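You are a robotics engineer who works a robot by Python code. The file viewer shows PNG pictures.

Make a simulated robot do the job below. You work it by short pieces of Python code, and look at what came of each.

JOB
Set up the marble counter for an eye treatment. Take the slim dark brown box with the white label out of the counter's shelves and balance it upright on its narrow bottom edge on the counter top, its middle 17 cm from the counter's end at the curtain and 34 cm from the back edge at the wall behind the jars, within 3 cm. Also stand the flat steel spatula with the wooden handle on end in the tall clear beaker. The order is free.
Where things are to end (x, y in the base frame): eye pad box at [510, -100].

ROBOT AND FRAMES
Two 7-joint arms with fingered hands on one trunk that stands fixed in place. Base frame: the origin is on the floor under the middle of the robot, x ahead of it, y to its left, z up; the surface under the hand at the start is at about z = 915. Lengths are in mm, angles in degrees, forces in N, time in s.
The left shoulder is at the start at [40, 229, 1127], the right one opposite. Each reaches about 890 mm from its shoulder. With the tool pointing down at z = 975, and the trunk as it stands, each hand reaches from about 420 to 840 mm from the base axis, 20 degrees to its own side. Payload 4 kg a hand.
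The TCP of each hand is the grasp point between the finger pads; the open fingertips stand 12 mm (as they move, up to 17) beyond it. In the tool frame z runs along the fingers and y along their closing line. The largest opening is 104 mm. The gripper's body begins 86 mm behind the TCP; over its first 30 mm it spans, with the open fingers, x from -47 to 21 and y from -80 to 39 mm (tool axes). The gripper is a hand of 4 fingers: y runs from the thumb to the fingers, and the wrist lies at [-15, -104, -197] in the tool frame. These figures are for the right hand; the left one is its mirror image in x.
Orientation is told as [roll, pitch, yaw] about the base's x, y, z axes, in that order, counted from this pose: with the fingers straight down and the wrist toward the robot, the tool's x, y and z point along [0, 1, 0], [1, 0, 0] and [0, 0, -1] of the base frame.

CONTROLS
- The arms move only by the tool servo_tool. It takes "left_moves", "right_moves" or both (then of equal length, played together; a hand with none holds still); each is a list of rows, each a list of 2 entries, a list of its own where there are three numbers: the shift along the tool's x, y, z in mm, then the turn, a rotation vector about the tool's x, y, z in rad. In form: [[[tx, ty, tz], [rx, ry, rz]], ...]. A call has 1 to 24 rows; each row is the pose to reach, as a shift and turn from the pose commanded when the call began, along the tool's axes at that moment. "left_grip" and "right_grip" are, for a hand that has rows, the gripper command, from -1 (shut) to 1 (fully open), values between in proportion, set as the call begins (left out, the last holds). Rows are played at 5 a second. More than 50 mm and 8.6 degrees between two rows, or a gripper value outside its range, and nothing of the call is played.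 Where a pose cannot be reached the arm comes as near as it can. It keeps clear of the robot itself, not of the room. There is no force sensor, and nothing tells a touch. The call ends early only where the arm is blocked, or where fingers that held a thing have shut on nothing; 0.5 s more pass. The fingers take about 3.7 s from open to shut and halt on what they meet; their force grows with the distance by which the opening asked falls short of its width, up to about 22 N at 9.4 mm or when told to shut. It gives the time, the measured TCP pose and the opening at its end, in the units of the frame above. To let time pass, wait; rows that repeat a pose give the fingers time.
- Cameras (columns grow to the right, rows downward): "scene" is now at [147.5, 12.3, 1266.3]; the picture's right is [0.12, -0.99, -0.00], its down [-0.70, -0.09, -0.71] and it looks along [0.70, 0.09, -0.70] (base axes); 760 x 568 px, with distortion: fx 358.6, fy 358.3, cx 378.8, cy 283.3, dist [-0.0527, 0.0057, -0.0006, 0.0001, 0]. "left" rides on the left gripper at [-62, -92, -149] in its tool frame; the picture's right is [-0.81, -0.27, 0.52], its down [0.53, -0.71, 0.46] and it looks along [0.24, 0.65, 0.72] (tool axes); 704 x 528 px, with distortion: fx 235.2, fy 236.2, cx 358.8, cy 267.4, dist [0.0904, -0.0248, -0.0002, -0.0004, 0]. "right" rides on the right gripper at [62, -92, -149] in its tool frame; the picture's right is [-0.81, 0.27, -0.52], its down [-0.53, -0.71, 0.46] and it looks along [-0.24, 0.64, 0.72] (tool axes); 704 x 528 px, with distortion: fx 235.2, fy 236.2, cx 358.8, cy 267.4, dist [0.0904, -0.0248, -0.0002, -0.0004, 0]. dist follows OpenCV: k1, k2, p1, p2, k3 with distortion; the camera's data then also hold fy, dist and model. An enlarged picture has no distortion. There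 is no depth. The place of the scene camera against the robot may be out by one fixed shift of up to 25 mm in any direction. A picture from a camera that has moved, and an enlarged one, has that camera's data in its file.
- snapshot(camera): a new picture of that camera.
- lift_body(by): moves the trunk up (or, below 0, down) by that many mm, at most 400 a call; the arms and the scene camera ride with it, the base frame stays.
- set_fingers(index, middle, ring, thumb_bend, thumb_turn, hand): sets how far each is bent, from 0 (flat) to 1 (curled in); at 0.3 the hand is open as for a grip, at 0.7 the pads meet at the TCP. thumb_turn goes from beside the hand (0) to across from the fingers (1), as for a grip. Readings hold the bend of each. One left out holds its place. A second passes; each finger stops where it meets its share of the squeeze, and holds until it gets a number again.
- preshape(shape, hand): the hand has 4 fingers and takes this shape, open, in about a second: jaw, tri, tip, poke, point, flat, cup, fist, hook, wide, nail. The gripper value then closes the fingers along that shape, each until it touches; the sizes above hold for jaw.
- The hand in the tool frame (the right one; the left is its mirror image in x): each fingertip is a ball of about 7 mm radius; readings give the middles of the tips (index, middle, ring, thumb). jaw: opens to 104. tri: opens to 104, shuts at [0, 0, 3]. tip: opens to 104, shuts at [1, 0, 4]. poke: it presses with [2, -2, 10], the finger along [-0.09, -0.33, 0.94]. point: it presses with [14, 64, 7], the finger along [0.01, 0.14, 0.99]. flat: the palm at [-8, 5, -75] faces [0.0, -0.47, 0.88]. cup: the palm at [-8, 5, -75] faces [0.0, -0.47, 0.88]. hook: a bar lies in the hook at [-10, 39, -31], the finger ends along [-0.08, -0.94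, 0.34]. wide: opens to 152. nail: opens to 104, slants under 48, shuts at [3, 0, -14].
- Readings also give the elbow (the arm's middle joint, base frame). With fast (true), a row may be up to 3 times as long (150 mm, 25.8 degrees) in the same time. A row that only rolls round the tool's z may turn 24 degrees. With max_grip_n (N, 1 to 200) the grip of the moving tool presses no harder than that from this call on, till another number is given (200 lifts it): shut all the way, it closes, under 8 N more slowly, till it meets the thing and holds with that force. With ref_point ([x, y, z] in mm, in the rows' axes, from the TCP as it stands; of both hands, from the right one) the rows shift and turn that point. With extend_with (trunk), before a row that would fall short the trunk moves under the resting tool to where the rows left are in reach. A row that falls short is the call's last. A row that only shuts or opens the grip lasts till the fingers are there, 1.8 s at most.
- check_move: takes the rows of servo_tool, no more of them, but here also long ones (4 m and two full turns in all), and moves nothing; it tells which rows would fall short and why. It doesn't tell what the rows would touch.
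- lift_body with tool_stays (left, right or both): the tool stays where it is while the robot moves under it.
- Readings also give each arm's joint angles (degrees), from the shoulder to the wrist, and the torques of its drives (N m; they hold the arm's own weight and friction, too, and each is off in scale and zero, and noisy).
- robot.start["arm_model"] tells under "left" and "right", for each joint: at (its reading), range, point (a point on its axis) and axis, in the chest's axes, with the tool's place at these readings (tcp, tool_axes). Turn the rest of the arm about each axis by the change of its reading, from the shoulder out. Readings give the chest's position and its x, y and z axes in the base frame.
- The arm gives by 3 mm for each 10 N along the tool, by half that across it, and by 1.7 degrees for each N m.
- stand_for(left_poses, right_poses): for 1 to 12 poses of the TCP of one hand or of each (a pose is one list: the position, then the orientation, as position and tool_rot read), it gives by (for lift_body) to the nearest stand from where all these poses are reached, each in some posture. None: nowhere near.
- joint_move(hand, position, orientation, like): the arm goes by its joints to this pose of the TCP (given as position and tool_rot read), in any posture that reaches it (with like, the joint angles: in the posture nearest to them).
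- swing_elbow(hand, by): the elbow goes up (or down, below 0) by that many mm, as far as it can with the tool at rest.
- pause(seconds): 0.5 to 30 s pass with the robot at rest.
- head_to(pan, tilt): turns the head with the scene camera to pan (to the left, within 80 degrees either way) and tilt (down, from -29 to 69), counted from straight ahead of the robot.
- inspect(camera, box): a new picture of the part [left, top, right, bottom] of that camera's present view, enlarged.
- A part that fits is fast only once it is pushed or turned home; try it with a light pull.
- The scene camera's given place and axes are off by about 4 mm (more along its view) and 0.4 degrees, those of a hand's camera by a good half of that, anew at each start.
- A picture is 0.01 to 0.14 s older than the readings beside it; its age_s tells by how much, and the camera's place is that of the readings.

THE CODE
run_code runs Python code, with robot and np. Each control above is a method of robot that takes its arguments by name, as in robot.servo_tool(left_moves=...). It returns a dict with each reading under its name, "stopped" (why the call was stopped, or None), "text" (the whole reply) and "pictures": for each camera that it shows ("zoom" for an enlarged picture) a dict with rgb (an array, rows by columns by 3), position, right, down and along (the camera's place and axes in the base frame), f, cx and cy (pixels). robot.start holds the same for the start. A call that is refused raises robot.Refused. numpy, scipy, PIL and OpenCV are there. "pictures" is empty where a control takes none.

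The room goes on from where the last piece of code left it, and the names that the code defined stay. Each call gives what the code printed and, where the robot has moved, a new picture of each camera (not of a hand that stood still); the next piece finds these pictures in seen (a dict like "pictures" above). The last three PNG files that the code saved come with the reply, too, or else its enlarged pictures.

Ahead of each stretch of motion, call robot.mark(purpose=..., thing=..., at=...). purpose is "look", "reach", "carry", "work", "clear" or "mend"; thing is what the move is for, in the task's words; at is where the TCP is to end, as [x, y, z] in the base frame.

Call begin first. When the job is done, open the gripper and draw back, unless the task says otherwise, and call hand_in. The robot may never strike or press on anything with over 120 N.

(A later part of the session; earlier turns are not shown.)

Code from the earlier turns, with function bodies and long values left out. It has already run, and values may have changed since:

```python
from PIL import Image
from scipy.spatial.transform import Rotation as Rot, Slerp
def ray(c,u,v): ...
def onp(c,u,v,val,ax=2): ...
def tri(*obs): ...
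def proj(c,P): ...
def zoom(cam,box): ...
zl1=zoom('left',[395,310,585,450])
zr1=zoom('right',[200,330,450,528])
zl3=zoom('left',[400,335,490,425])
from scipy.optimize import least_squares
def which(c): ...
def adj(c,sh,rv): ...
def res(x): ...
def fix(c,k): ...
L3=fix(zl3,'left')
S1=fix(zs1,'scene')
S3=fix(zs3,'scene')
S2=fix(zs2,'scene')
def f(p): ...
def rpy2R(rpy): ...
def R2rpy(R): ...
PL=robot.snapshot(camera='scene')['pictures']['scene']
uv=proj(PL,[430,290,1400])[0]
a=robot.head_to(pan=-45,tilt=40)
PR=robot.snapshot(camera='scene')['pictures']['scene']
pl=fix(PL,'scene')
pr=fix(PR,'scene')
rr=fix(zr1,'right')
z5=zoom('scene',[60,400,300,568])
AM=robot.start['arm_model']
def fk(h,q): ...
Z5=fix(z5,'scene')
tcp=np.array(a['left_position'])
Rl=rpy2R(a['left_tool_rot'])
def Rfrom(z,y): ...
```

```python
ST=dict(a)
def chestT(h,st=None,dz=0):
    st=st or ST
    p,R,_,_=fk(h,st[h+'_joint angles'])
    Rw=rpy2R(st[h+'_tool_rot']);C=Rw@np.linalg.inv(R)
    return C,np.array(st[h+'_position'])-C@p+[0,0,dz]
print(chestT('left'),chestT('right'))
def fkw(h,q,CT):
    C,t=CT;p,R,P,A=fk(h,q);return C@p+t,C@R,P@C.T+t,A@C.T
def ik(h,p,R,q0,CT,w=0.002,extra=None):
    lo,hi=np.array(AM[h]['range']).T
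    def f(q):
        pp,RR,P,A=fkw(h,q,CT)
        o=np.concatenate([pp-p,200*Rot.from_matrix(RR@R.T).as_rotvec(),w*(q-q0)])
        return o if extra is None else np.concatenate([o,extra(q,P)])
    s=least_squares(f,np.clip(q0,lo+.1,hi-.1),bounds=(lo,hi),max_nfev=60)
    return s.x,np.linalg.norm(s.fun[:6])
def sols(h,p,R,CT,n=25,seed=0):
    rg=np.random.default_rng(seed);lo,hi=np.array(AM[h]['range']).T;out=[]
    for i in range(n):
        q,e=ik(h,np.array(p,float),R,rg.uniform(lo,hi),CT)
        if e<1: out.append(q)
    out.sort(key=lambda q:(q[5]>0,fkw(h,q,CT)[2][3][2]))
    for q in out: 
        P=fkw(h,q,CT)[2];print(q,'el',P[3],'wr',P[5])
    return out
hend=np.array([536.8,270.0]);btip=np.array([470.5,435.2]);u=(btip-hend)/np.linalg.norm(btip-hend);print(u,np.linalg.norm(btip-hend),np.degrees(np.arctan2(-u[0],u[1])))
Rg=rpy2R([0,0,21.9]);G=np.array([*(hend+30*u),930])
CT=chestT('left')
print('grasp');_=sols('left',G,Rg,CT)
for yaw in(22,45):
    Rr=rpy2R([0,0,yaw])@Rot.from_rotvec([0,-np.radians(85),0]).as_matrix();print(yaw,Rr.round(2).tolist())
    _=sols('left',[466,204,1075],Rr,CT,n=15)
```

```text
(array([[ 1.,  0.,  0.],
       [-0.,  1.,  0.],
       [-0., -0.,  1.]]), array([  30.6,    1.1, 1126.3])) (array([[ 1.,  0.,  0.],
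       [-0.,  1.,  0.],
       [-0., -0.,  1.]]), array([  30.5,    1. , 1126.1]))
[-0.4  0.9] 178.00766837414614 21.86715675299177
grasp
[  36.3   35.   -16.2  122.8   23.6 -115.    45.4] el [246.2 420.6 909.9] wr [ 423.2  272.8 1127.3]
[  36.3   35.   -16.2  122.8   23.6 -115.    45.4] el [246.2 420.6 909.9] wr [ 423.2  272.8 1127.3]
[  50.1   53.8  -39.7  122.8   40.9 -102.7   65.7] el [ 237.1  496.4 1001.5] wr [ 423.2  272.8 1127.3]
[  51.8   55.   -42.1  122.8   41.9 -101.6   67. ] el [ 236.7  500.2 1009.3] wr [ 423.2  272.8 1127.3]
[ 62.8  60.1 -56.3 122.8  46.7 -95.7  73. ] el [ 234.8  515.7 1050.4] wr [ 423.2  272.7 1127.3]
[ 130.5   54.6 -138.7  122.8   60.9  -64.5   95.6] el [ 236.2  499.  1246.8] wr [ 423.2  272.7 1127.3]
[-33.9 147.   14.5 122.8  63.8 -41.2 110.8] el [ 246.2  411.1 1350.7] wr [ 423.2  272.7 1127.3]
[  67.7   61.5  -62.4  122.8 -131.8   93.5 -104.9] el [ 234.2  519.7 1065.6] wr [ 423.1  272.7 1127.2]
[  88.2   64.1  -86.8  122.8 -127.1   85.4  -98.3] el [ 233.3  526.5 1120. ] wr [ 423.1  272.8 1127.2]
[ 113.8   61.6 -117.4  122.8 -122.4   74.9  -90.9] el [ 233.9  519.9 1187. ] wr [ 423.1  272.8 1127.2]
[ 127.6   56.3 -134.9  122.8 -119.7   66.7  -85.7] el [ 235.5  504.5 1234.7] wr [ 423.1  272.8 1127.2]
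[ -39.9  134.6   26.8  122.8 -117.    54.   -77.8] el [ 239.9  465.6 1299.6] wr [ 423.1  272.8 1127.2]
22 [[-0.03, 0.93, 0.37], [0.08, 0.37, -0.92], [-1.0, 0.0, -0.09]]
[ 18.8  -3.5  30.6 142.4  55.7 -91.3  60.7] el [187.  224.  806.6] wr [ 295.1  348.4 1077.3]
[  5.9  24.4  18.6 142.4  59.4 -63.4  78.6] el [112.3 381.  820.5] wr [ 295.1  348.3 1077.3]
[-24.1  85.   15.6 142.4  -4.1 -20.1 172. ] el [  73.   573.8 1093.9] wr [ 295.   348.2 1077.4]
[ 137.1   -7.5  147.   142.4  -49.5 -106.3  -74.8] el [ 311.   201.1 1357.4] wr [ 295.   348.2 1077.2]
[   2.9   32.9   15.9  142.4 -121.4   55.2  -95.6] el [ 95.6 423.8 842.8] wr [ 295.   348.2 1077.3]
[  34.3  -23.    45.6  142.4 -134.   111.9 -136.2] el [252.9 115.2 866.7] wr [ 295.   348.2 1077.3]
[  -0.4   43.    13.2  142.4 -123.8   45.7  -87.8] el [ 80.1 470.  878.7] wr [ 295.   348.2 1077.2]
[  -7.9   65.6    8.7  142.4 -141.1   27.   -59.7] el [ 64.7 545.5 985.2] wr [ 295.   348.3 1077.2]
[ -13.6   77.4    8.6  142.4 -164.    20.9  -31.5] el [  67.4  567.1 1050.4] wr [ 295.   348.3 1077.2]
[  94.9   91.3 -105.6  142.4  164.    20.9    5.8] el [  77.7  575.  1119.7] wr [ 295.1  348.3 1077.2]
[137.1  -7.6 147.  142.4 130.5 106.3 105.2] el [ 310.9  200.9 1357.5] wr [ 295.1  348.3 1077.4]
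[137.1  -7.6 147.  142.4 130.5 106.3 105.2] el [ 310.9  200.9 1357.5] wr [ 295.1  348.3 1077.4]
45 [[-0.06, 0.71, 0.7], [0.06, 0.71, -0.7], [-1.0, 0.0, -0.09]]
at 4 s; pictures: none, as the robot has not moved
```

```python
def upd(o):
    global ST
    ST.update({k:v for k,v in o.items() if k not in('pictures',)});return o
def pose(h): return np.array(ST[h+'_position'],float),rpy2R(ST[h+'_tool_rot'])
def show(h):
    print('t',ST.get('t'),'stopped',ST.get('stopped'))
    for k in('position','tool_rot','width','bend','fingertips','joint angles','joint torques','elbow'): print(' ',h,k,ST[h+'_'+k])
def rows_of(h,poses):
    p0,R0_=pose(h)
    return [[[float(v) for v in R0_.T@(p-p0)],[float(v) for v in Rot.from_matrix(R0_.T@R).as_rotvec()]] for p,R in poses]
from scipy.interpolate import PchipInterpolator
def path(keys,n=None,step=35,astep=6.5,ease=True):
    P=np.array([k[0] for k in keys],float);Rs=Rot.from_matrix([k[1] for k in keys])
    d=[max(np.linalg.norm(P[i+1]-P[i])/step,np.degrees((Rs[i].inv()*Rs[i+1]).magnitude())/astep,1e-3) for i in range(len(P)-1)]
    s=np.concatenate([[0],np.cumsum(d)])
    n=n or max(2,int(np.ceil(s[-1]*(1.25 if ease else 1))))
    t=np.arange(1,n+1)/n
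    if ease:
        a_=0.2;t=np.where(t<a_,t*t/(2*a_),np.where(t>1-a_,1-a_-(1-t)**2/(2*a_),t-a_/2))/(1-a_)
    t=np.clip(t*s[-1],0,s[-1])
    return list(zip(PchipInterpolator(s,P)(t),Slerp(s,Rs)(t).as_matrix()))
def play(h,poses,grip=None,**kw):
    args={h+'_moves':rows_of(h,poses)}
    if grip is not None: args[h+'_grip']=grip
    o=upd(robot.servo_tool(**args,**kw));show(h);return o
def check(h,poses): 
    o=robot.check_move(**{h+'_moves':rows_of(h,poses)});print(o['text']);return o
def ry(d): return Rot.from_rotvec([0,np.radians(d),0]).as_matrix()
Rg=rpy2R([0,0,21.9])@ry(-3)
pre=G+[0,0,75]
ps=path([pose('left'),(pre,Rg)],step=30)
print(len(ps));o=check('left',ps)
robot.mark(purpose='reach',thing='flat steel spatula with the wooden handle',at=[float(v) for v in G])
upd(robot.head_to(pan=32,tilt=35))
upd(robot.preshape(shape='tri',hand='left'));show('left')
ps=path([pose('left'),(pre,Rg)],step=30)
play('left',ps,grip=-0.25)
```

```text
13
every row is in reach
left fingertips at the last pose, as now bent (base frame): [[580.0, 313.0, 1003.0], [575.0, 329.0, 1001.0], [569.0, 345.0, 1004.0], [470.0, 275.0, 1003.0]]
t 6.6 stopped None
  left position [490.3, 312.6, 1294.1]
  left tool_rot [0.1, 0.1, 0.2]
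  left width 101.9
  left bend [0.31, 0.3, 0.92, 0.3, 0.97]
  left fingertips [[-8.3, 58.1, 3.0], [8.9, 59.8, 4.2], [25.3, -7.8, -50.8], [0.3, -59.0, 1.9]]
  left joint angles [113.7, 49.7, -53.3, 92.2, 80.9, -116.1, 37.4]
  left joint torques [12.69, -3.57, 5.04, -0.6, -0.49, 0.78, 0.03]
  left elbow [253.8, 475.6, 1241.7]
t 10.3 stopped None
  left position [523.6, 296.0, 1005.9]
  left tool_rot [-2.8, 0.0, 21.6]
  left width 39.6
  left bend [0.55, 0.55, 0.95, 0.54, 1.0]
  left fingertips [[-9.2, 25.8, 4.4], [7.8, 26.2, 3.3], [25.0, -7.2, -54.8], [0.5, -27.9, 3.7]]
  left joint angles [91.2, 64.4, -76.3, 121.9, 61.9, -91.2, 76.6]
  left joint torques [12.68, 0.34, 8.15, 0.39, -0.66, 0.38, 0.05]
  left elbow [213.4, 527.3, 1138.4]
at 10 s; pictures: scene, left
```

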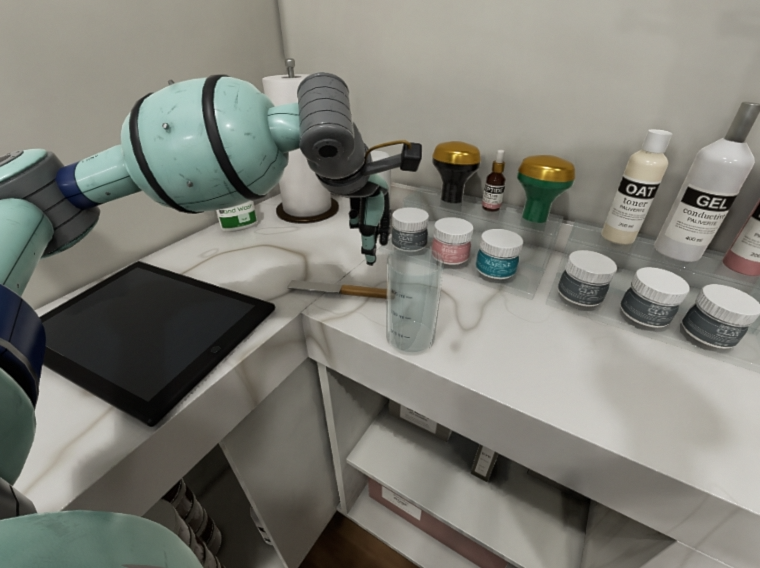

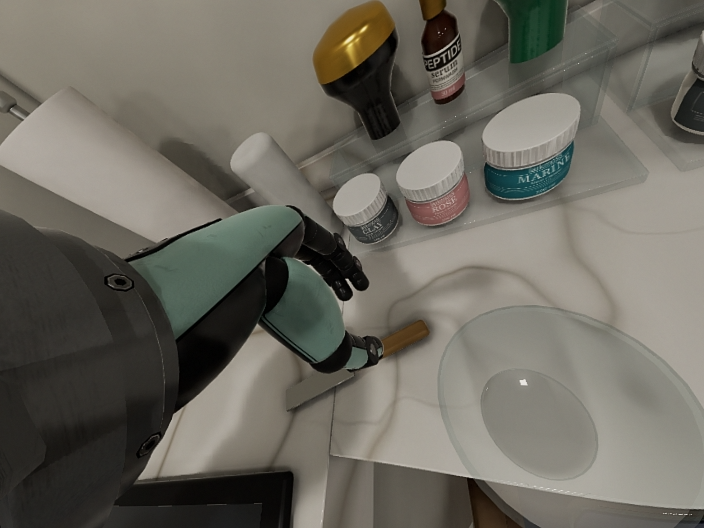

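```python
Lp=fix(seen['left'],'left')
za=zoom('left',[275,290,445,470]);zb=zoom('left',[350,295,450,375]);zc=zoom('scene',[280,120,480,360])
print(za['position'])
```

```text
[ 457.5  211.8 1158.8]
at 10 s; pictures: 044_zoom.png, 045_zoom.png, 046_zoom.png
```

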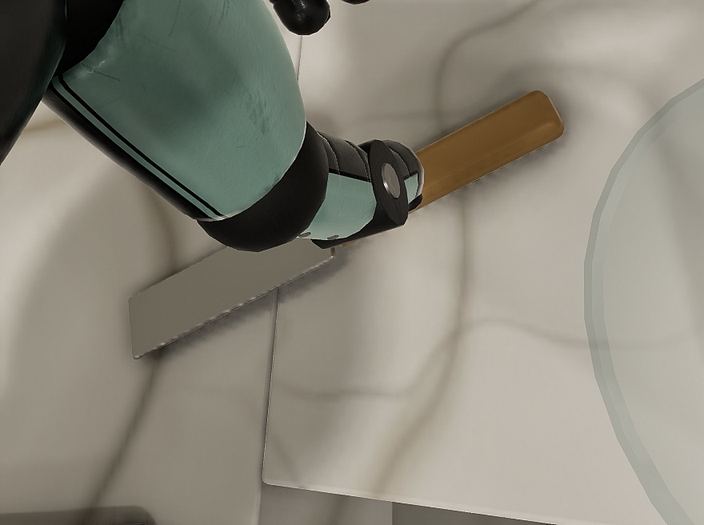

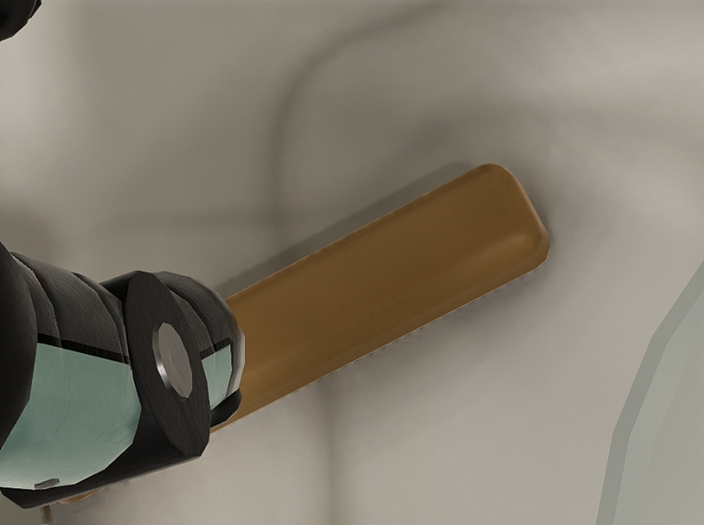

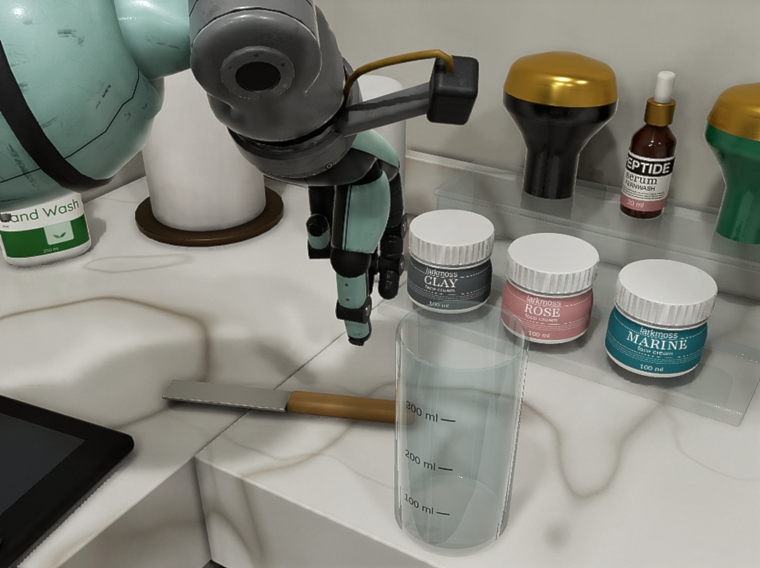

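```python
ZA=fix(za,'left');ZB=fix(zb,'left');ZC=fix(zc,'scene');L1=fix(zl1,'left')
for nm,(A_,B_,C_) in dict(fixed=(ZA,L3,L1),raw=(za,zl3,zl1)).items():
    print(nm,'bA',tri((A_,134,358),(B_,174,495)),'bB',tri((A_,128,298),(B_,129,439)),'bC',tri((A_,334,256),(B_,353,283)),'corner',tri((A_,263,482),(C_,219,447)))
    print(onp(A_,263,482,915),onp(A_,134,358,922.5),onp(A_,128,298,922.5),onp(A_,334,256,922.5))
print('w scene',tri((ZA,134,358),(L3,174,495),(ZC,163,397),(S2,75,361)),tri((ZA,263,482),(L1,219,447),(ZC,195,457),(S2,164,438)))
print('handle',onp(ZB,483,165,925),onp(ZB,228,298,925),onp(ZB,545,260,917),onp(ZB,213,432,917))
rim2=[(584,270),(600,200),(640,130),(700,80),(595,370),(640,500)]
print([np.hypot(*(onp(ZA,*q,1046.2)[:2]-[466.3,203.6])).round(1) for q in rim2],[np.hypot(*(onp(Lp,*q,1046.2)[:2]-[466.3,203.6])).round(1) for q in [(530,305),(600,321),(650,358),(700,425),(500,505)]])
```

```text
fixed bA (array([460.4, 431. , 923.2]), [0.1, 0.1]) bB (array([479.9, 438.6, 924.1]), [0.1, 0.1]) bC (array([493.5, 348. , 923.3]), [0.2, 0.2]) corner (array([428.3, 373.5, 916.6]), [0.1, 0.1])
[428.1 374.5 915. ] [460.2 431.6 922.5] [480.2 440.2 922.5] [493.5 348.5 922.5]
raw bA (array([459.2, 430.1, 923.2]), [0.2, 0.2]) bB (array([478.7, 437.6, 924.1]), [0.5, 0.5]) bC (array([492.3, 346.9, 923.8]), [0.2, 0.2]) corner (array([427.1, 372.6, 916.4]), [0.3, 0.3])
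[427.3 373.7 915. ] [459.5 430.8 922.5] [479.4 439.3 922.5] [492.7 347.7 922.5]
w scene (array([460.3, 432.2, 921.3]), [0.4, 0.6, 1.0, 0.6]) (array([428.2, 374.4, 914.5]), [0.4, 0.5, 1.0, 0.8])
handle [542.4 273.7 925. ] [525.7 316.3 925. ] [529.4 267.6 917. ] [507.2 322.5 917. ]
[np.float64(33.8), np.float64(33.5), np.float64(33.6), np.float64(33.8), np.float64(33.8), np.float64(35.2)] [np.float64(34.1), np.float64(34.4), np.float64(32.7), np.float64(32.9), np.float64(33.5)]
at 10 s; pictures: none, as the robot has not moved
```

```python
G=np.array([525.2,297.8,927.7])
play('left',path([pose('left'),(G,Rg)],n=6))
ph=robot.inspect(camera='left',box=[300,240,460,400])
play('left',[(G,Rg)]*1,grip=-1,max_grip_n=18)
ph=robot.inspect(camera='left',box=[300,240,460,400]);zc=zoom('scene',[280,180,480,360])
```

```text
t 11.8 stopped None
  left position [526.3, 299.8, 928.8]
  left tool_rot [-3.2, 0.1, 22.1]
  left width 39.6
  left bend [0.55, 0.55, 0.95, 0.54, 1.0]
  left fingertips [[-9.2, 25.8, 4.4], [7.8, 26.2, 3.3], [25.0, -7.2, -54.8], [0.5, -27.9, 3.7]]
  left joint angles [83.6, 66.0, -81.9, 123.2, 52.5, -83.3, 81.4]
  left joint torques [12.09, 0.77, 8.16, 1.21, -0.82, 0.43, 0.08]
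  left elbow [206.2, 527.9, 1112.3]
t 12.5 stopped None
  left position [524.5, 297.9, 928.2]
  left tool_rot [-3.3, 0.0, 21.9]
  left width 28.8
  left bend [0.6, 0.6, 0.95, 0.59, 1.0]
  left fingertips [[-9.7, 19.7, 4.1], [7.4, 20.4, 3.3], [25.0, -7.2, -54.8], [0.2, -22.2, 2.8]]
  left joint angles [83.4, 65.9, -81.9, 123.5, 52.2, -83.3, 81.8]
  left joint torques [11.87, 1.29, 7.85, 1.18, -0.59, 0.33, -0.01]
  left elbow [207.3, 530.1, 1114.2]
at 13 s; pictures: scene, left, 048_zoom.png, 050_zoom.png, 051_zoom.png
```

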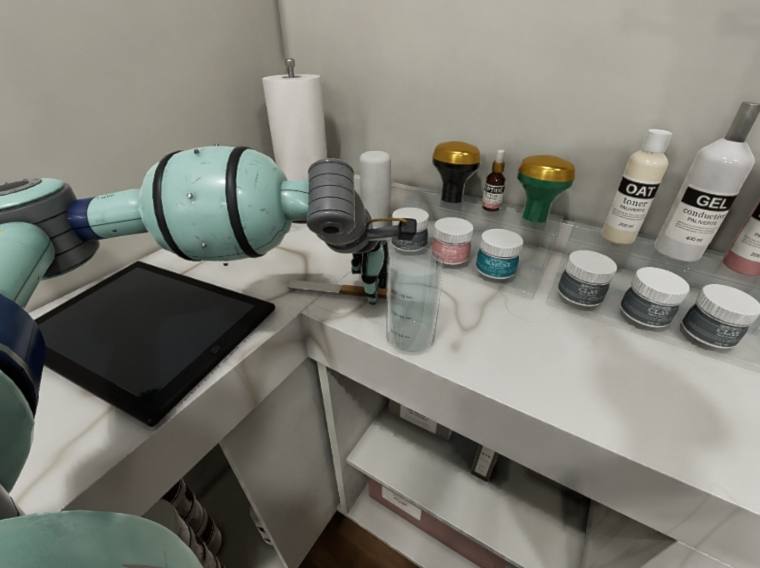

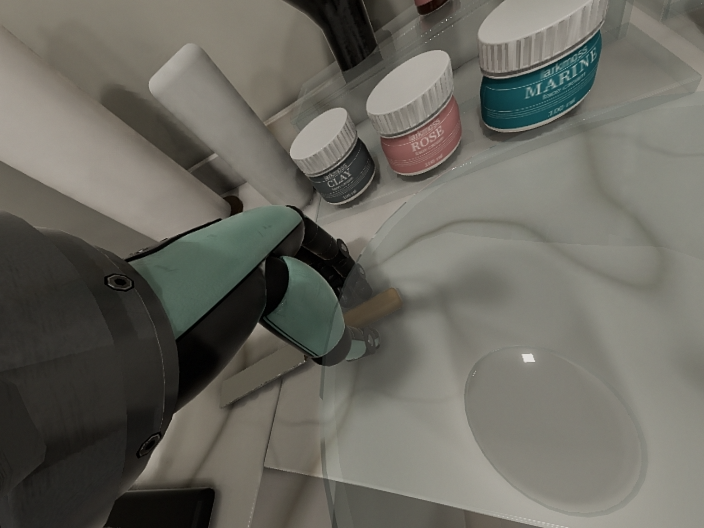

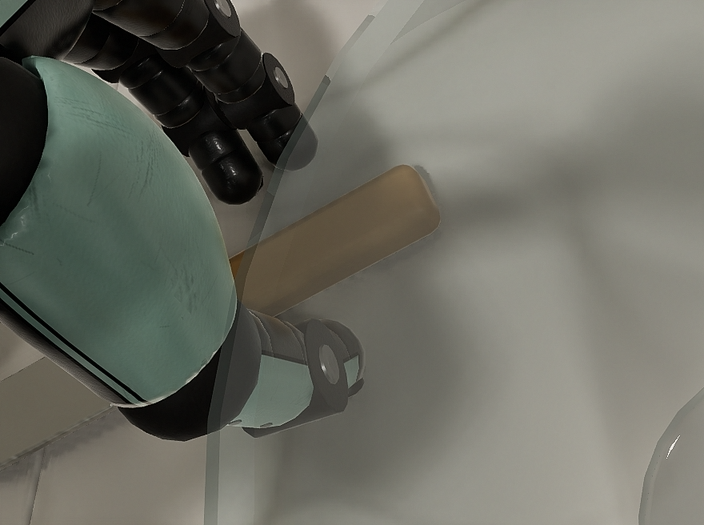

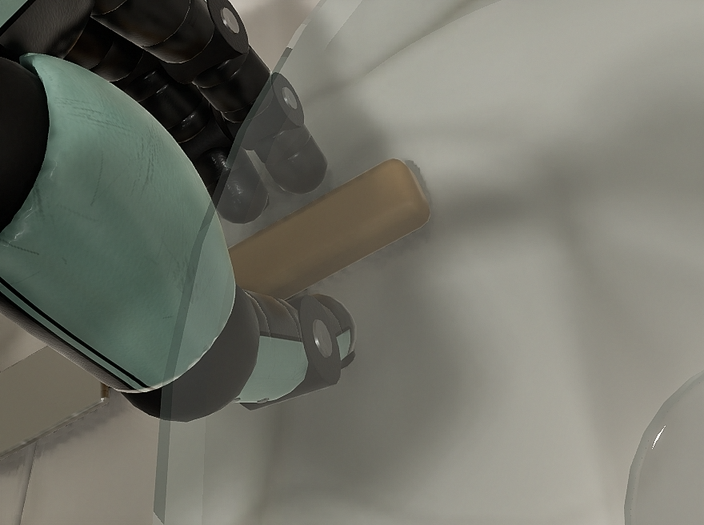

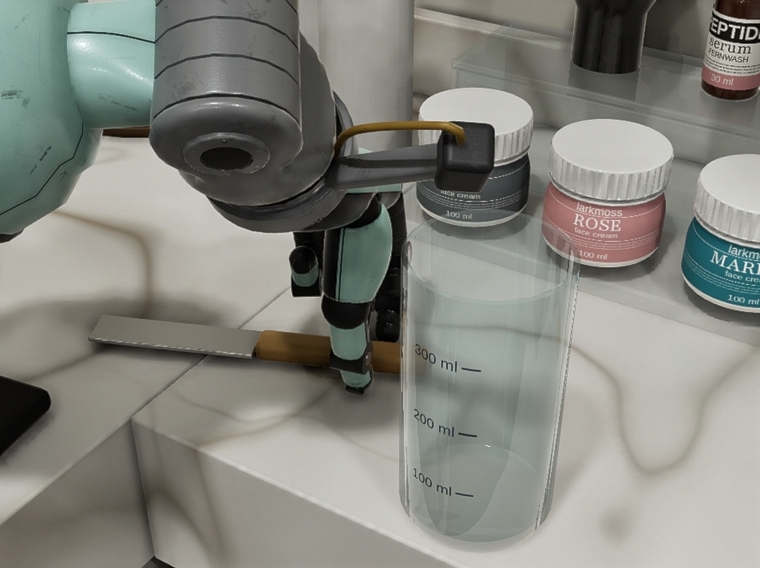

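```python
ZERO=[[[0,0,0],[0,0,0]]]
upd(robot.servo_tool(left_moves=ZERO,left_grip=-1));show('left')
ph=robot.inspect(camera='left',box=[300,240,460,400]);zc=zoom('scene',[280,180,480,360])
```

```text
t 13.6 stopped None
  left position [524.4, 297.9, 928.2]
  left tool_rot [-3.3, -0.1, 22.1]
  left width 11.5
  left bend [0.67, 0.67, 0.97, 0.64, 1.0]
  left fingertips [[-9.5, 9.9, 3.7], [9.2, 11.6, 3.3], [25.1, -6.9, -58.0], [-0.2, -14.6, 3.2]]
  left joint angles [83.4, 65.9, -81.9, 123.5, 52.3, -83.3, 81.8]
  left joint torques [11.78, 1.97, 7.81, 0.98, -0.6, 0.32, 0.01]
  left elbow [207.3, 530.1, 1114.2]
at 14 s; pictures: scene, left, 054_zoom.png, 055_zoom.png
```

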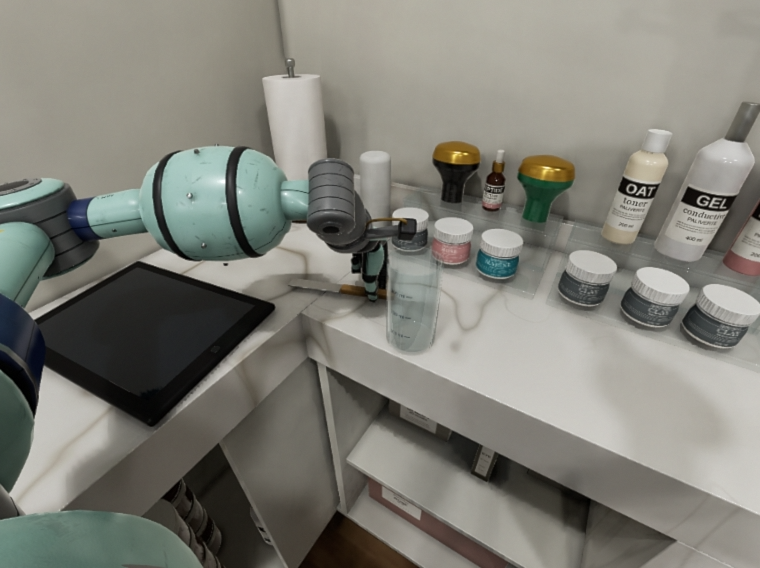

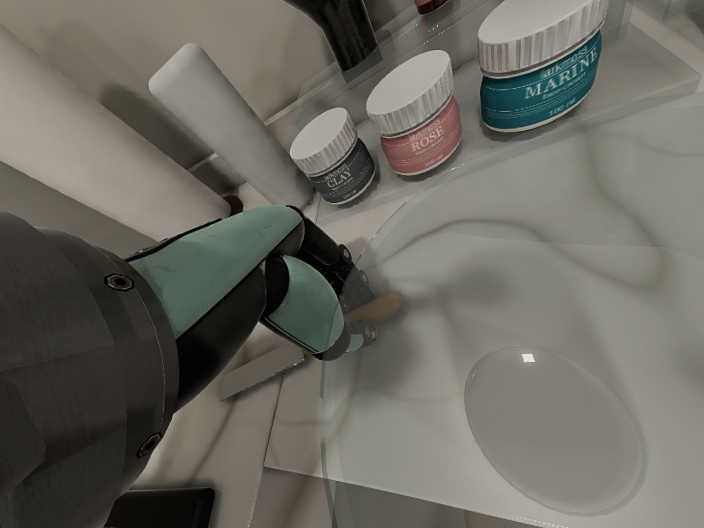

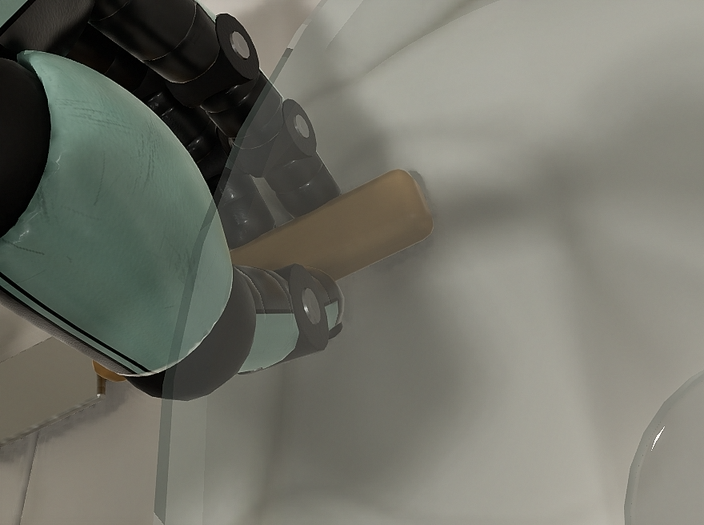

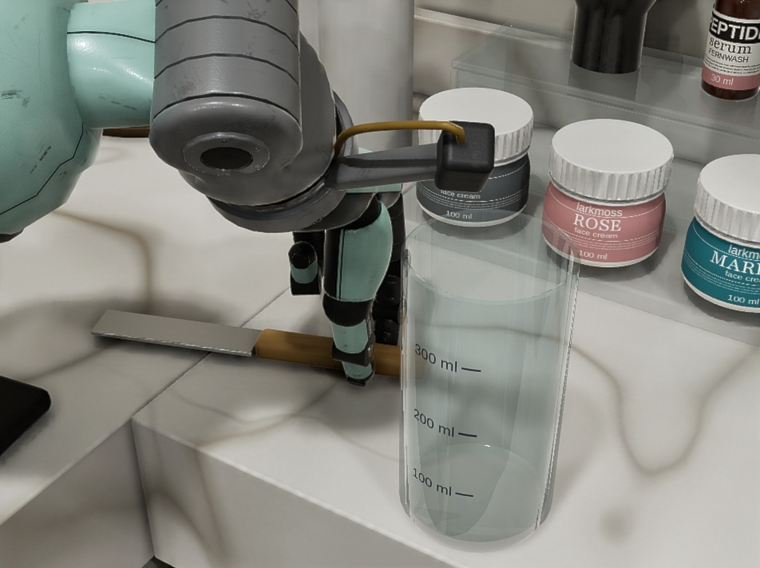

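```python
p0,Rc=pose('left')
Rins=rpy2R([0,0,-10])@ry(-90)
K1=(np.array([525,300,1030.]),rpy2R([0,0,20])@ry(-12))
K2=(np.array([518,292,1130.]),rpy2R([0,0,10])@ry(-42))
K3=(np.array([497,255,1210.]),rpy2R([0,0,-2])@ry(-72))
K4=(np.array([467,205,1228.]),Rins)
check('left',path([(p0,Rc),K1,K2,K3,K4,(np.array([467,205,1072.]),Rins)],n=24,ease=False))
robot.mark(purpose='carry',thing='flat steel spatula with the wooden handle',at=[467,205,1072])
ps=[(p0+[0,0,d],Rc) for d in(5,13,22)]
ps+=path([ps[-1],K1],n=5,ease=False)
play('left',ps)
ph=zoom('left',[200,240,460,430]);zc=zoom('scene',[240,140,480,360])
```

```text
every row is in reach
left fingertips at the last pose, as now bent (base frame): [[476.0, 197.0, 1078.0], [479.0, 198.0, 1060.0], [471.0, 261.0, 1045.0], [452.0, 203.0, 1070.0]]
t 15.9 stopped None
  left position [526.2, 297.3, 1029.9]
  left tool_rot [-11.6, -0.2, 19.8]
  left width 10.8
  left bend [0.68, 0.67, 1.0, 0.64, 1.0]
  left fingertips [[-8.5, 10.4, 4.3], [9.2, 11.6, 3.3], [25.1, -4.0, -66.3], [-0.3, -14.0, 1.9]]
  left joint angles [90.1, 69.2, -71.8, 121.7, 66.7, -83.5, 74.9]
  left joint torques [11.08, -0.23, 7.85, -0.35, -0.74, 0.58, 0.05]
  left elbow [191.5, 539.6, 1138.4]
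at 16 s; pictures: scene, left, 059_zoom.png, 060_zoom.png
```

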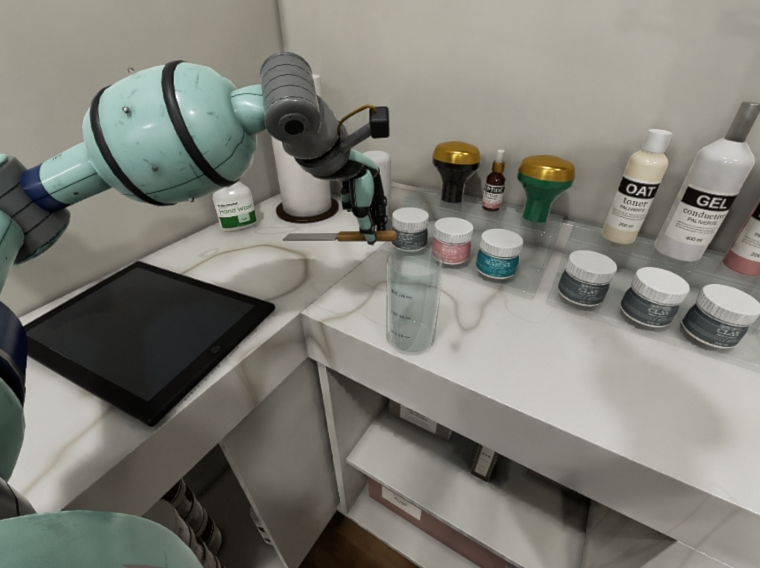

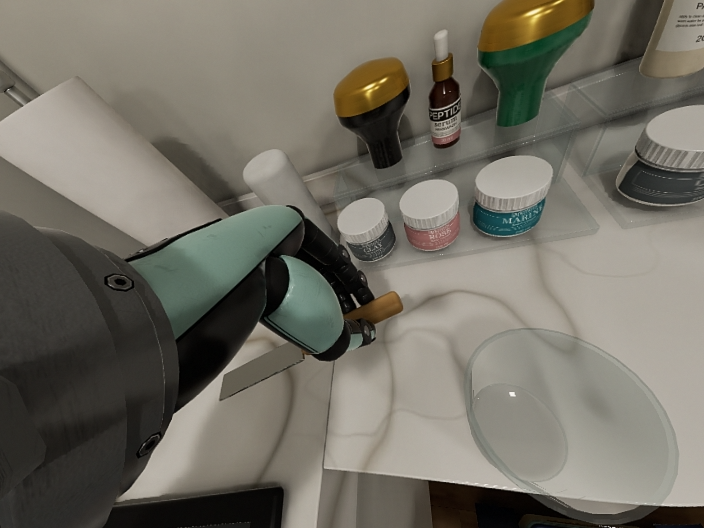

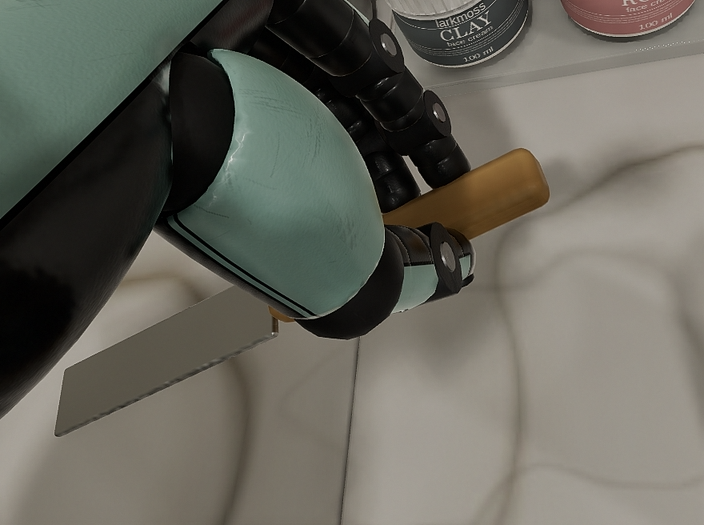

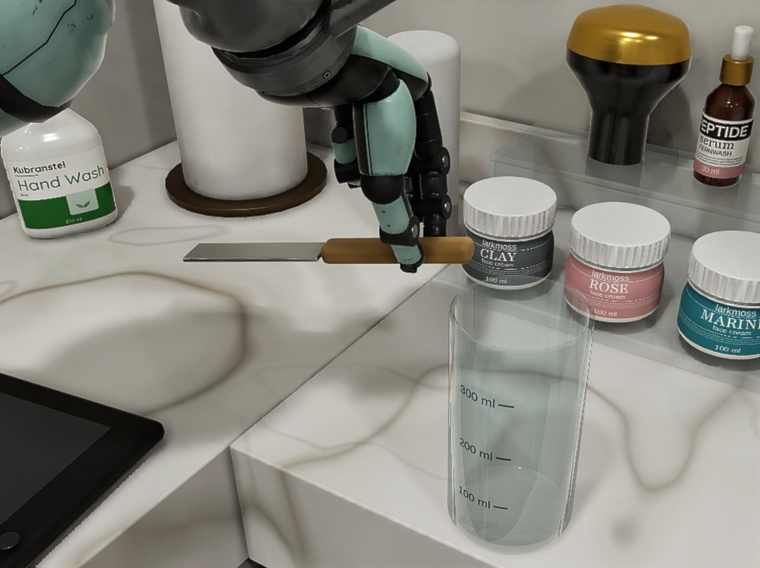

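```python
A_=fix(ph,'left');B_=fix(zc,'scene');p0,Rc=pose('left')
for n,l,s_ in(('A',(55,435),(183,260)),('B',(64,370),(200,243)),('C',(277,333),(317,259)),('H',(539,176),(473,249))):
    w,e=tri((A_,*l),(B_,*s_));print(n,Rc.T@(w-p0),e)
Rins=rpy2R([0,0,-10])@ry(-92)
K4=(np.array([464,205,1228.]),Rins)
play('left',path([pose('left'),K2,K3,K4],step=30,astep=6))
ph=zoom('left',[160,240,460,500]);zc=zoom('scene',[260,30,560,380])
```

```text
A [152.7  -3.   -3.4] [0.7, 0.7]
B [149.7  17.   -4.3] [0.7, 0.7]
C [62.2 -9.   1.2] [1.2, 1.2]
H [-29.1  -6.2   4.4] [0.3, 0.3]
t 18.0 stopped stopped in row 9 (left hand): the held thing left the tool; the commanded pose is now the measured one
  left position [512.5, 289.6, 1155.2]
  left tool_rot [-50.2, 0.6, 7.1]
  left width 0.0
  left bend [0.7, 0.71, 0.95, 0.7, 1.0]
  left fingertips [[-9.1, 3.7, 3.7], [8.7, 4.0, 4.0], [24.6, -7.2, -56.8], [-0.1, -6.9, 2.4]]
  left joint angles [88.1, 81.4, -61.3, 112.2, 106.0, -55.6, 57.4]
  left joint torques [9.41, 0.11, 8.25, -0.02, -0.18, 1.01, 0.01]
  left elbow [118.6, 564.2, 1137.4]
at 18 s; pictures: scene, left, 063_zoom.png, 064_zoom.png
```

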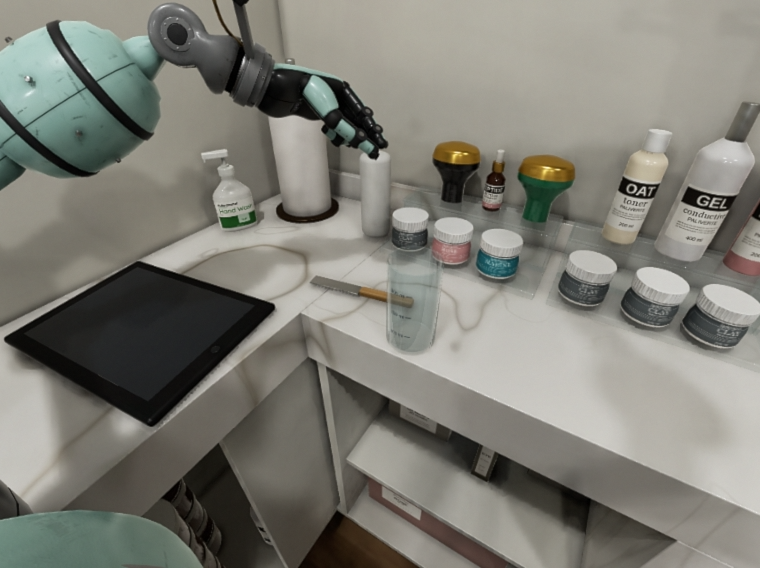

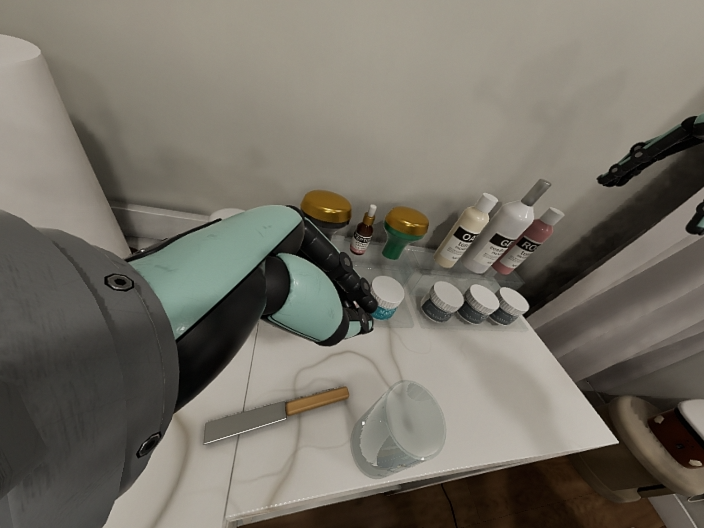

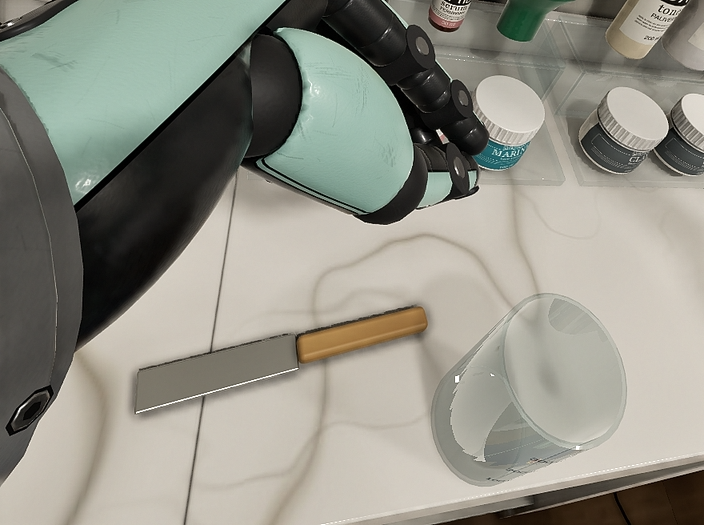

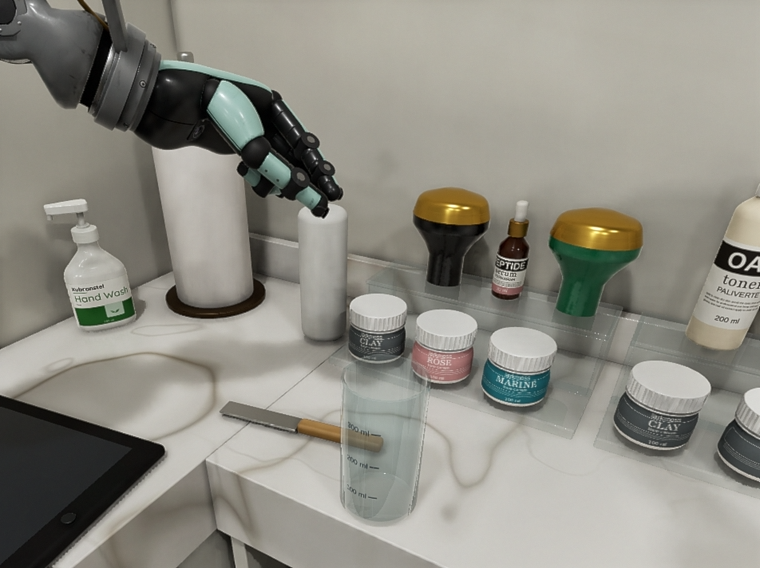

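```python
zl=zoom('left',[190,360,370,470]);zs=zoom('scene',[300,250,430,330])
robot.mark(purpose='mend',thing='flat steel spatula with the wooden handle',at=[540,280,915])
upd(robot.preshape(shape='nail',hand='left'));show('left')
zh=zoom('scene',[250,40,450,200])
```

```text
t 18.9 stopped None
  left position [512.0, 288.0, 1153.7]
  left tool_rot [-49.9, 0.7, 7.0]
  left width 94.2
  left bend [0.33, 0.91, 0.95, 0.35, 0.98]
  left fingertips [[-0.8, 53.9, 4.8], [8.5, -4.7, -44.6], [24.6, -7.2, -56.8], [0.4, -56.0, 3.0]]
  left joint angles [88.0, 81.4, -61.3, 112.4, 105.9, -55.6, 57.5]
  left joint torques [9.81, 0.31, 7.79, -0.12, -0.09, 1.1, 0.01]
  left elbow [118.6, 564.2, 1137.4]
at 19 s; pictures: scene, left, 066_zoom.png, 067_zoom.png, 069_zoom.png
```

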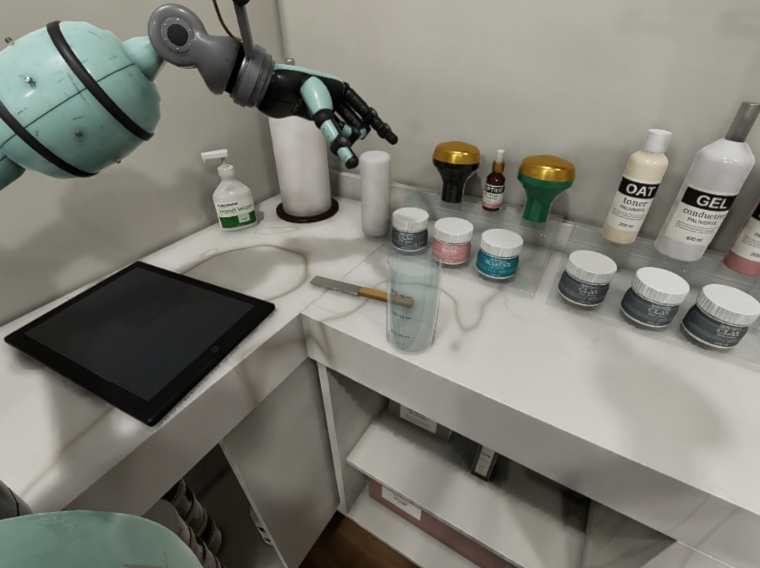

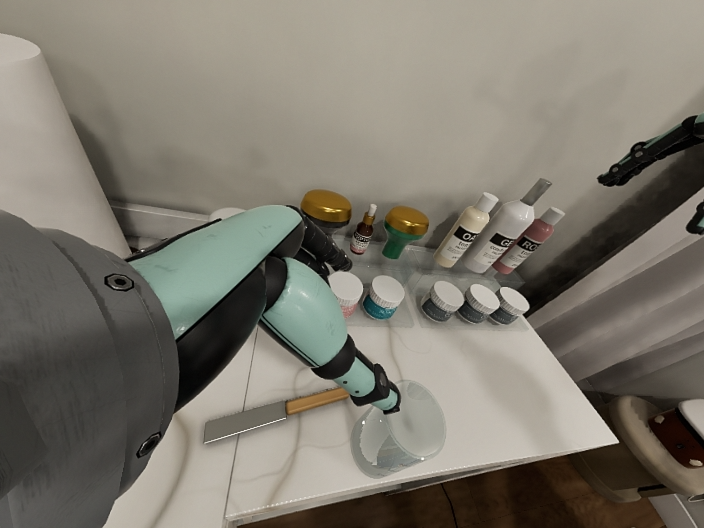

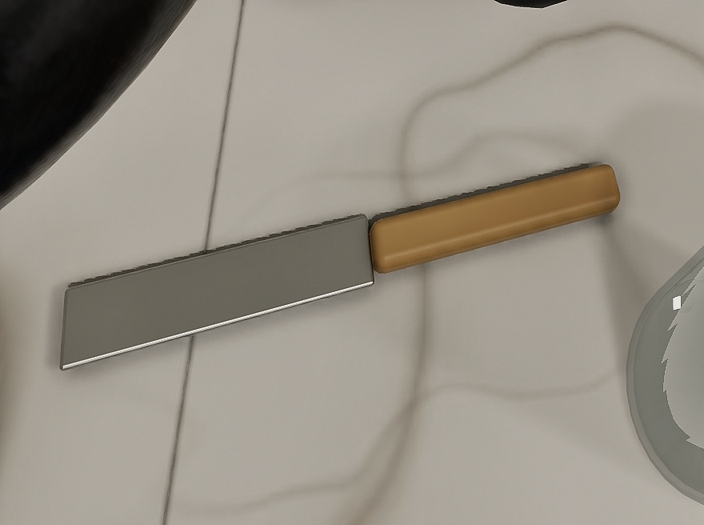

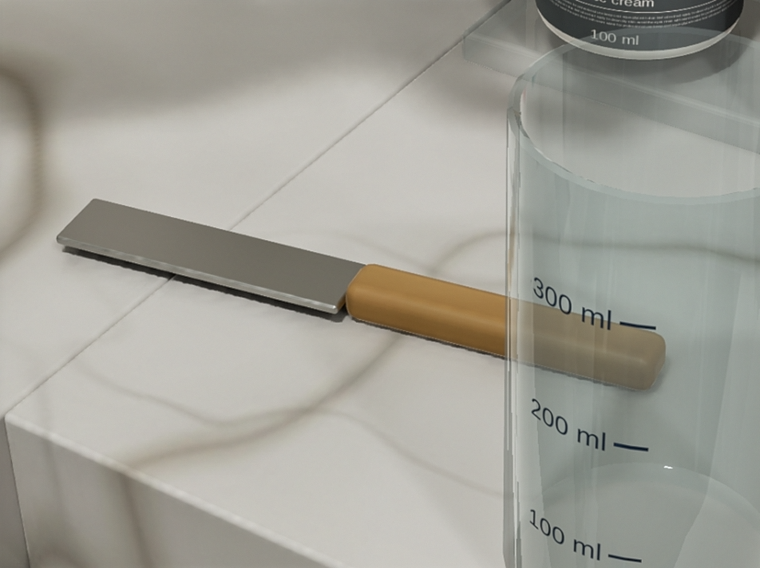

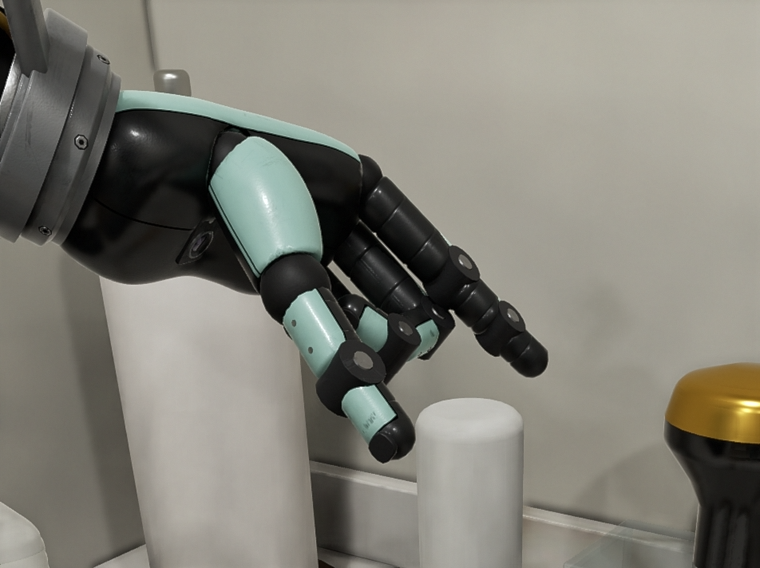

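```python
A_=fix(zl,'left');B_=fix(zs,'scene')
W={}
for n,l,s_ in(('A',(61,367),(57,239)),('B',(66,290),(95,199)),('C',(373,281),(336,308)),('D',(366,215),(364,264))):
    w,e=tri((A_,*l),(B_,*s_));W[n]=onp(A_,*l,922.5);print(n,w,e,W[n],onp(B_,*s_,922))
for n,l in(('hfar0',(382,218)),('hfar1',(605,165)),('hnear0',(385,273)),('hnear1',(612,211)),('hend',(618,186)),('h0',(371,246))):
    W[n]=onp(A_,*l,921);print(n,W[n])
print('handle thickness: top far/bottom near',onp(B_,450,284,926),onp(B_,450,345,916))
btip=(W['A']+W['B'])[:2]/2;hend=W['hend'][:2];u=(btip-hend)/np.linalg.norm(btip-hend);yaw=np.degrees(np.arctan2(-u[0],u[1]));print(hend,btip,u,yaw,np.linalg.norm(btip-hend))
PH=fix(ph,'left')
print('beaker',[np.hypot(*(onp(PH,*q,1046.2)[:2]-[466.3,203.6])).round(1) for q in [(550,294),(600,327),(627,390),(580,445),(530,418),(502,350)]])
BK=np.array([466.3,203.6])
for d in(35,45,55,65):
  for tl in(0,-10):
    R=rpy2R([0,0,yaw])@ry(tl);g=np.array([*(hend+d*u),921.])-R@[-2,0,-8]
    print(d,tl,[ (np.round(np.linalg.norm((g+R@c)[:2]-BK)-34),np.round((g+R@c)[2])) for c in([-21,-80,-116],[-62,-92,-149],[15,-104,-140],[-10,-92,-130])])
```

```text
A [490.3 408.7 921.5] [1.6, 1.6] [491.3 407.4 922.5] [488.5 409.2 922. ]
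B [510.5 411.6 922.6] [1.2, 1.2] [511.4 410.8 922.5] [510.1 412.9 922. ]
C [505.  320.7 922. ] [1.3, 1.3] [505.9 319.8 922.5] [503.7 321.4 922. ]
D [524.7 324.3 923.5] [1.6, 1.6] [526.3 323.1 922.5] [524.8 326.2 922. ]
hfar0 [525.4 317.6 921. ]
hfar1 [538.2 235.2 921. ]
hnear0 [508.3 315.9 921. ]
hnear1 [521.8 234.5 921. ]
hend [530.3 231.1 921. ]
h0 [516.9 320.9 921. ]
handle thickness: top far/bottom near [525.  297.4 926. ] [512.6 289.7 916. ]
[530.3 231.1] [501.4 409.1] [-0.2  1. ] 9.235994130975456 180.40694560331767
beaker [np.float64(32.7), np.float64(31.3), np.float64(34.3), np.float64(32.6), np.float64(31.4), np.float64(31.9)]
35 0 [(np.float64(1.0), np.float64(1029.0)), (np.float64(-8.0), np.float64(1062.0)), (np.float64(44.0), np.float64(1053.0)), (np.float64(16.0), np.float64(1043.0))]
35 -10 [(np.float64(19.0), np.float64(1031.0)), (np.float64(-4.0), np.float64(1070.0)), (np.float64(64.0), np.float64(1048.0)), (np.float64(36.0), np.float64(1043.0))]
45 0 [(np.float64(11.0), np.float64(1029.0)), (np.float64(-10.0), np.float64(1062.0)), (np.float64(53.0), np.float64(1053.0)), (np.float64(25.0), np.float64(1043.0))]
45 -10 [(np.float64(29.0), np.float64(1031.0)), (np.float64(3.0), np.float64(1070.0)), (np.float64(74.0), np.float64(1048.0)), (np.float64(45.0), np.float64(1043.0))]
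55 0 [(np.float64(20.0), np.float64(1029.0)), (np.float64(-7.0), np.float64(1062.0)), (np.float64(62.0), np.float64(1053.0)), (np.float64(34.0), np.float64(1043.0))]
55 -10 [(np.float64(39.0), np.float64(1031.0)), (np.float64(11.0), np.float64(1070.0)), (np.float64(83.0), np.float64(1048.0)), (np.float64(55.0), np.float64(1043.0))]
65 0 [(np.float64(30.0), np.float64(1029.0)), (np.float64(-1.0), np.float64(1062.0)), (np.float64(71.0), np.float64(1053.0)), (np.float64(44.0), np.float64(1043.0))]
65 -10 [(np.float64(49.0), np.float64(1031.0)), (np.float64(19.0), np.float64(1070.0)), (np.float64(93.0), np.float64(1048.0)), (np.float64(64.0), np.float64(1043.0))]
at 19 s; pictures: none, as the robot has not moved
```

```python
hend=np.array([529.5,231.5])
Rg=rpy2R([0,0,9.2])@ry(-6)
C=np.array([*(hend+52*u),921.])
play('left',path([pose('left'),(C+[0,0,45],Rg)],step=22,astep=5),grip=-1+2*27/104,max_grip_n=200)
za=zoom('left',[290,240,450,400]);zc=zoom('scene',[290,190,450,330])
```

```text
t 23.6 stopped None
  left position [522.9, 282.7, 966.9]
  left tool_rot [-6.1, -0.2, 9.3]
  left width 25.8
  left bend [0.71, 0.93, 0.95, 0.5, 1.0]
  left fingertips [[-1.5, 21.6, -13.1], [8.7, -3.9, -46.8], [24.9, -7.6, -54.4], [-2.3, -20.2, -14.8]]
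  left joint angles [84.7, 68.6, -76.3, 123.3, 61.3, -76.8, 67.5]
  left joint torques [11.8, 1.02, 8.0, 0.63, -0.66, 0.66, 0.01]
  left elbow [191.1, 538.0, 1121.7]
at 24 s; pictures: scene, left, 072_zoom.png, 073_zoom.png
```

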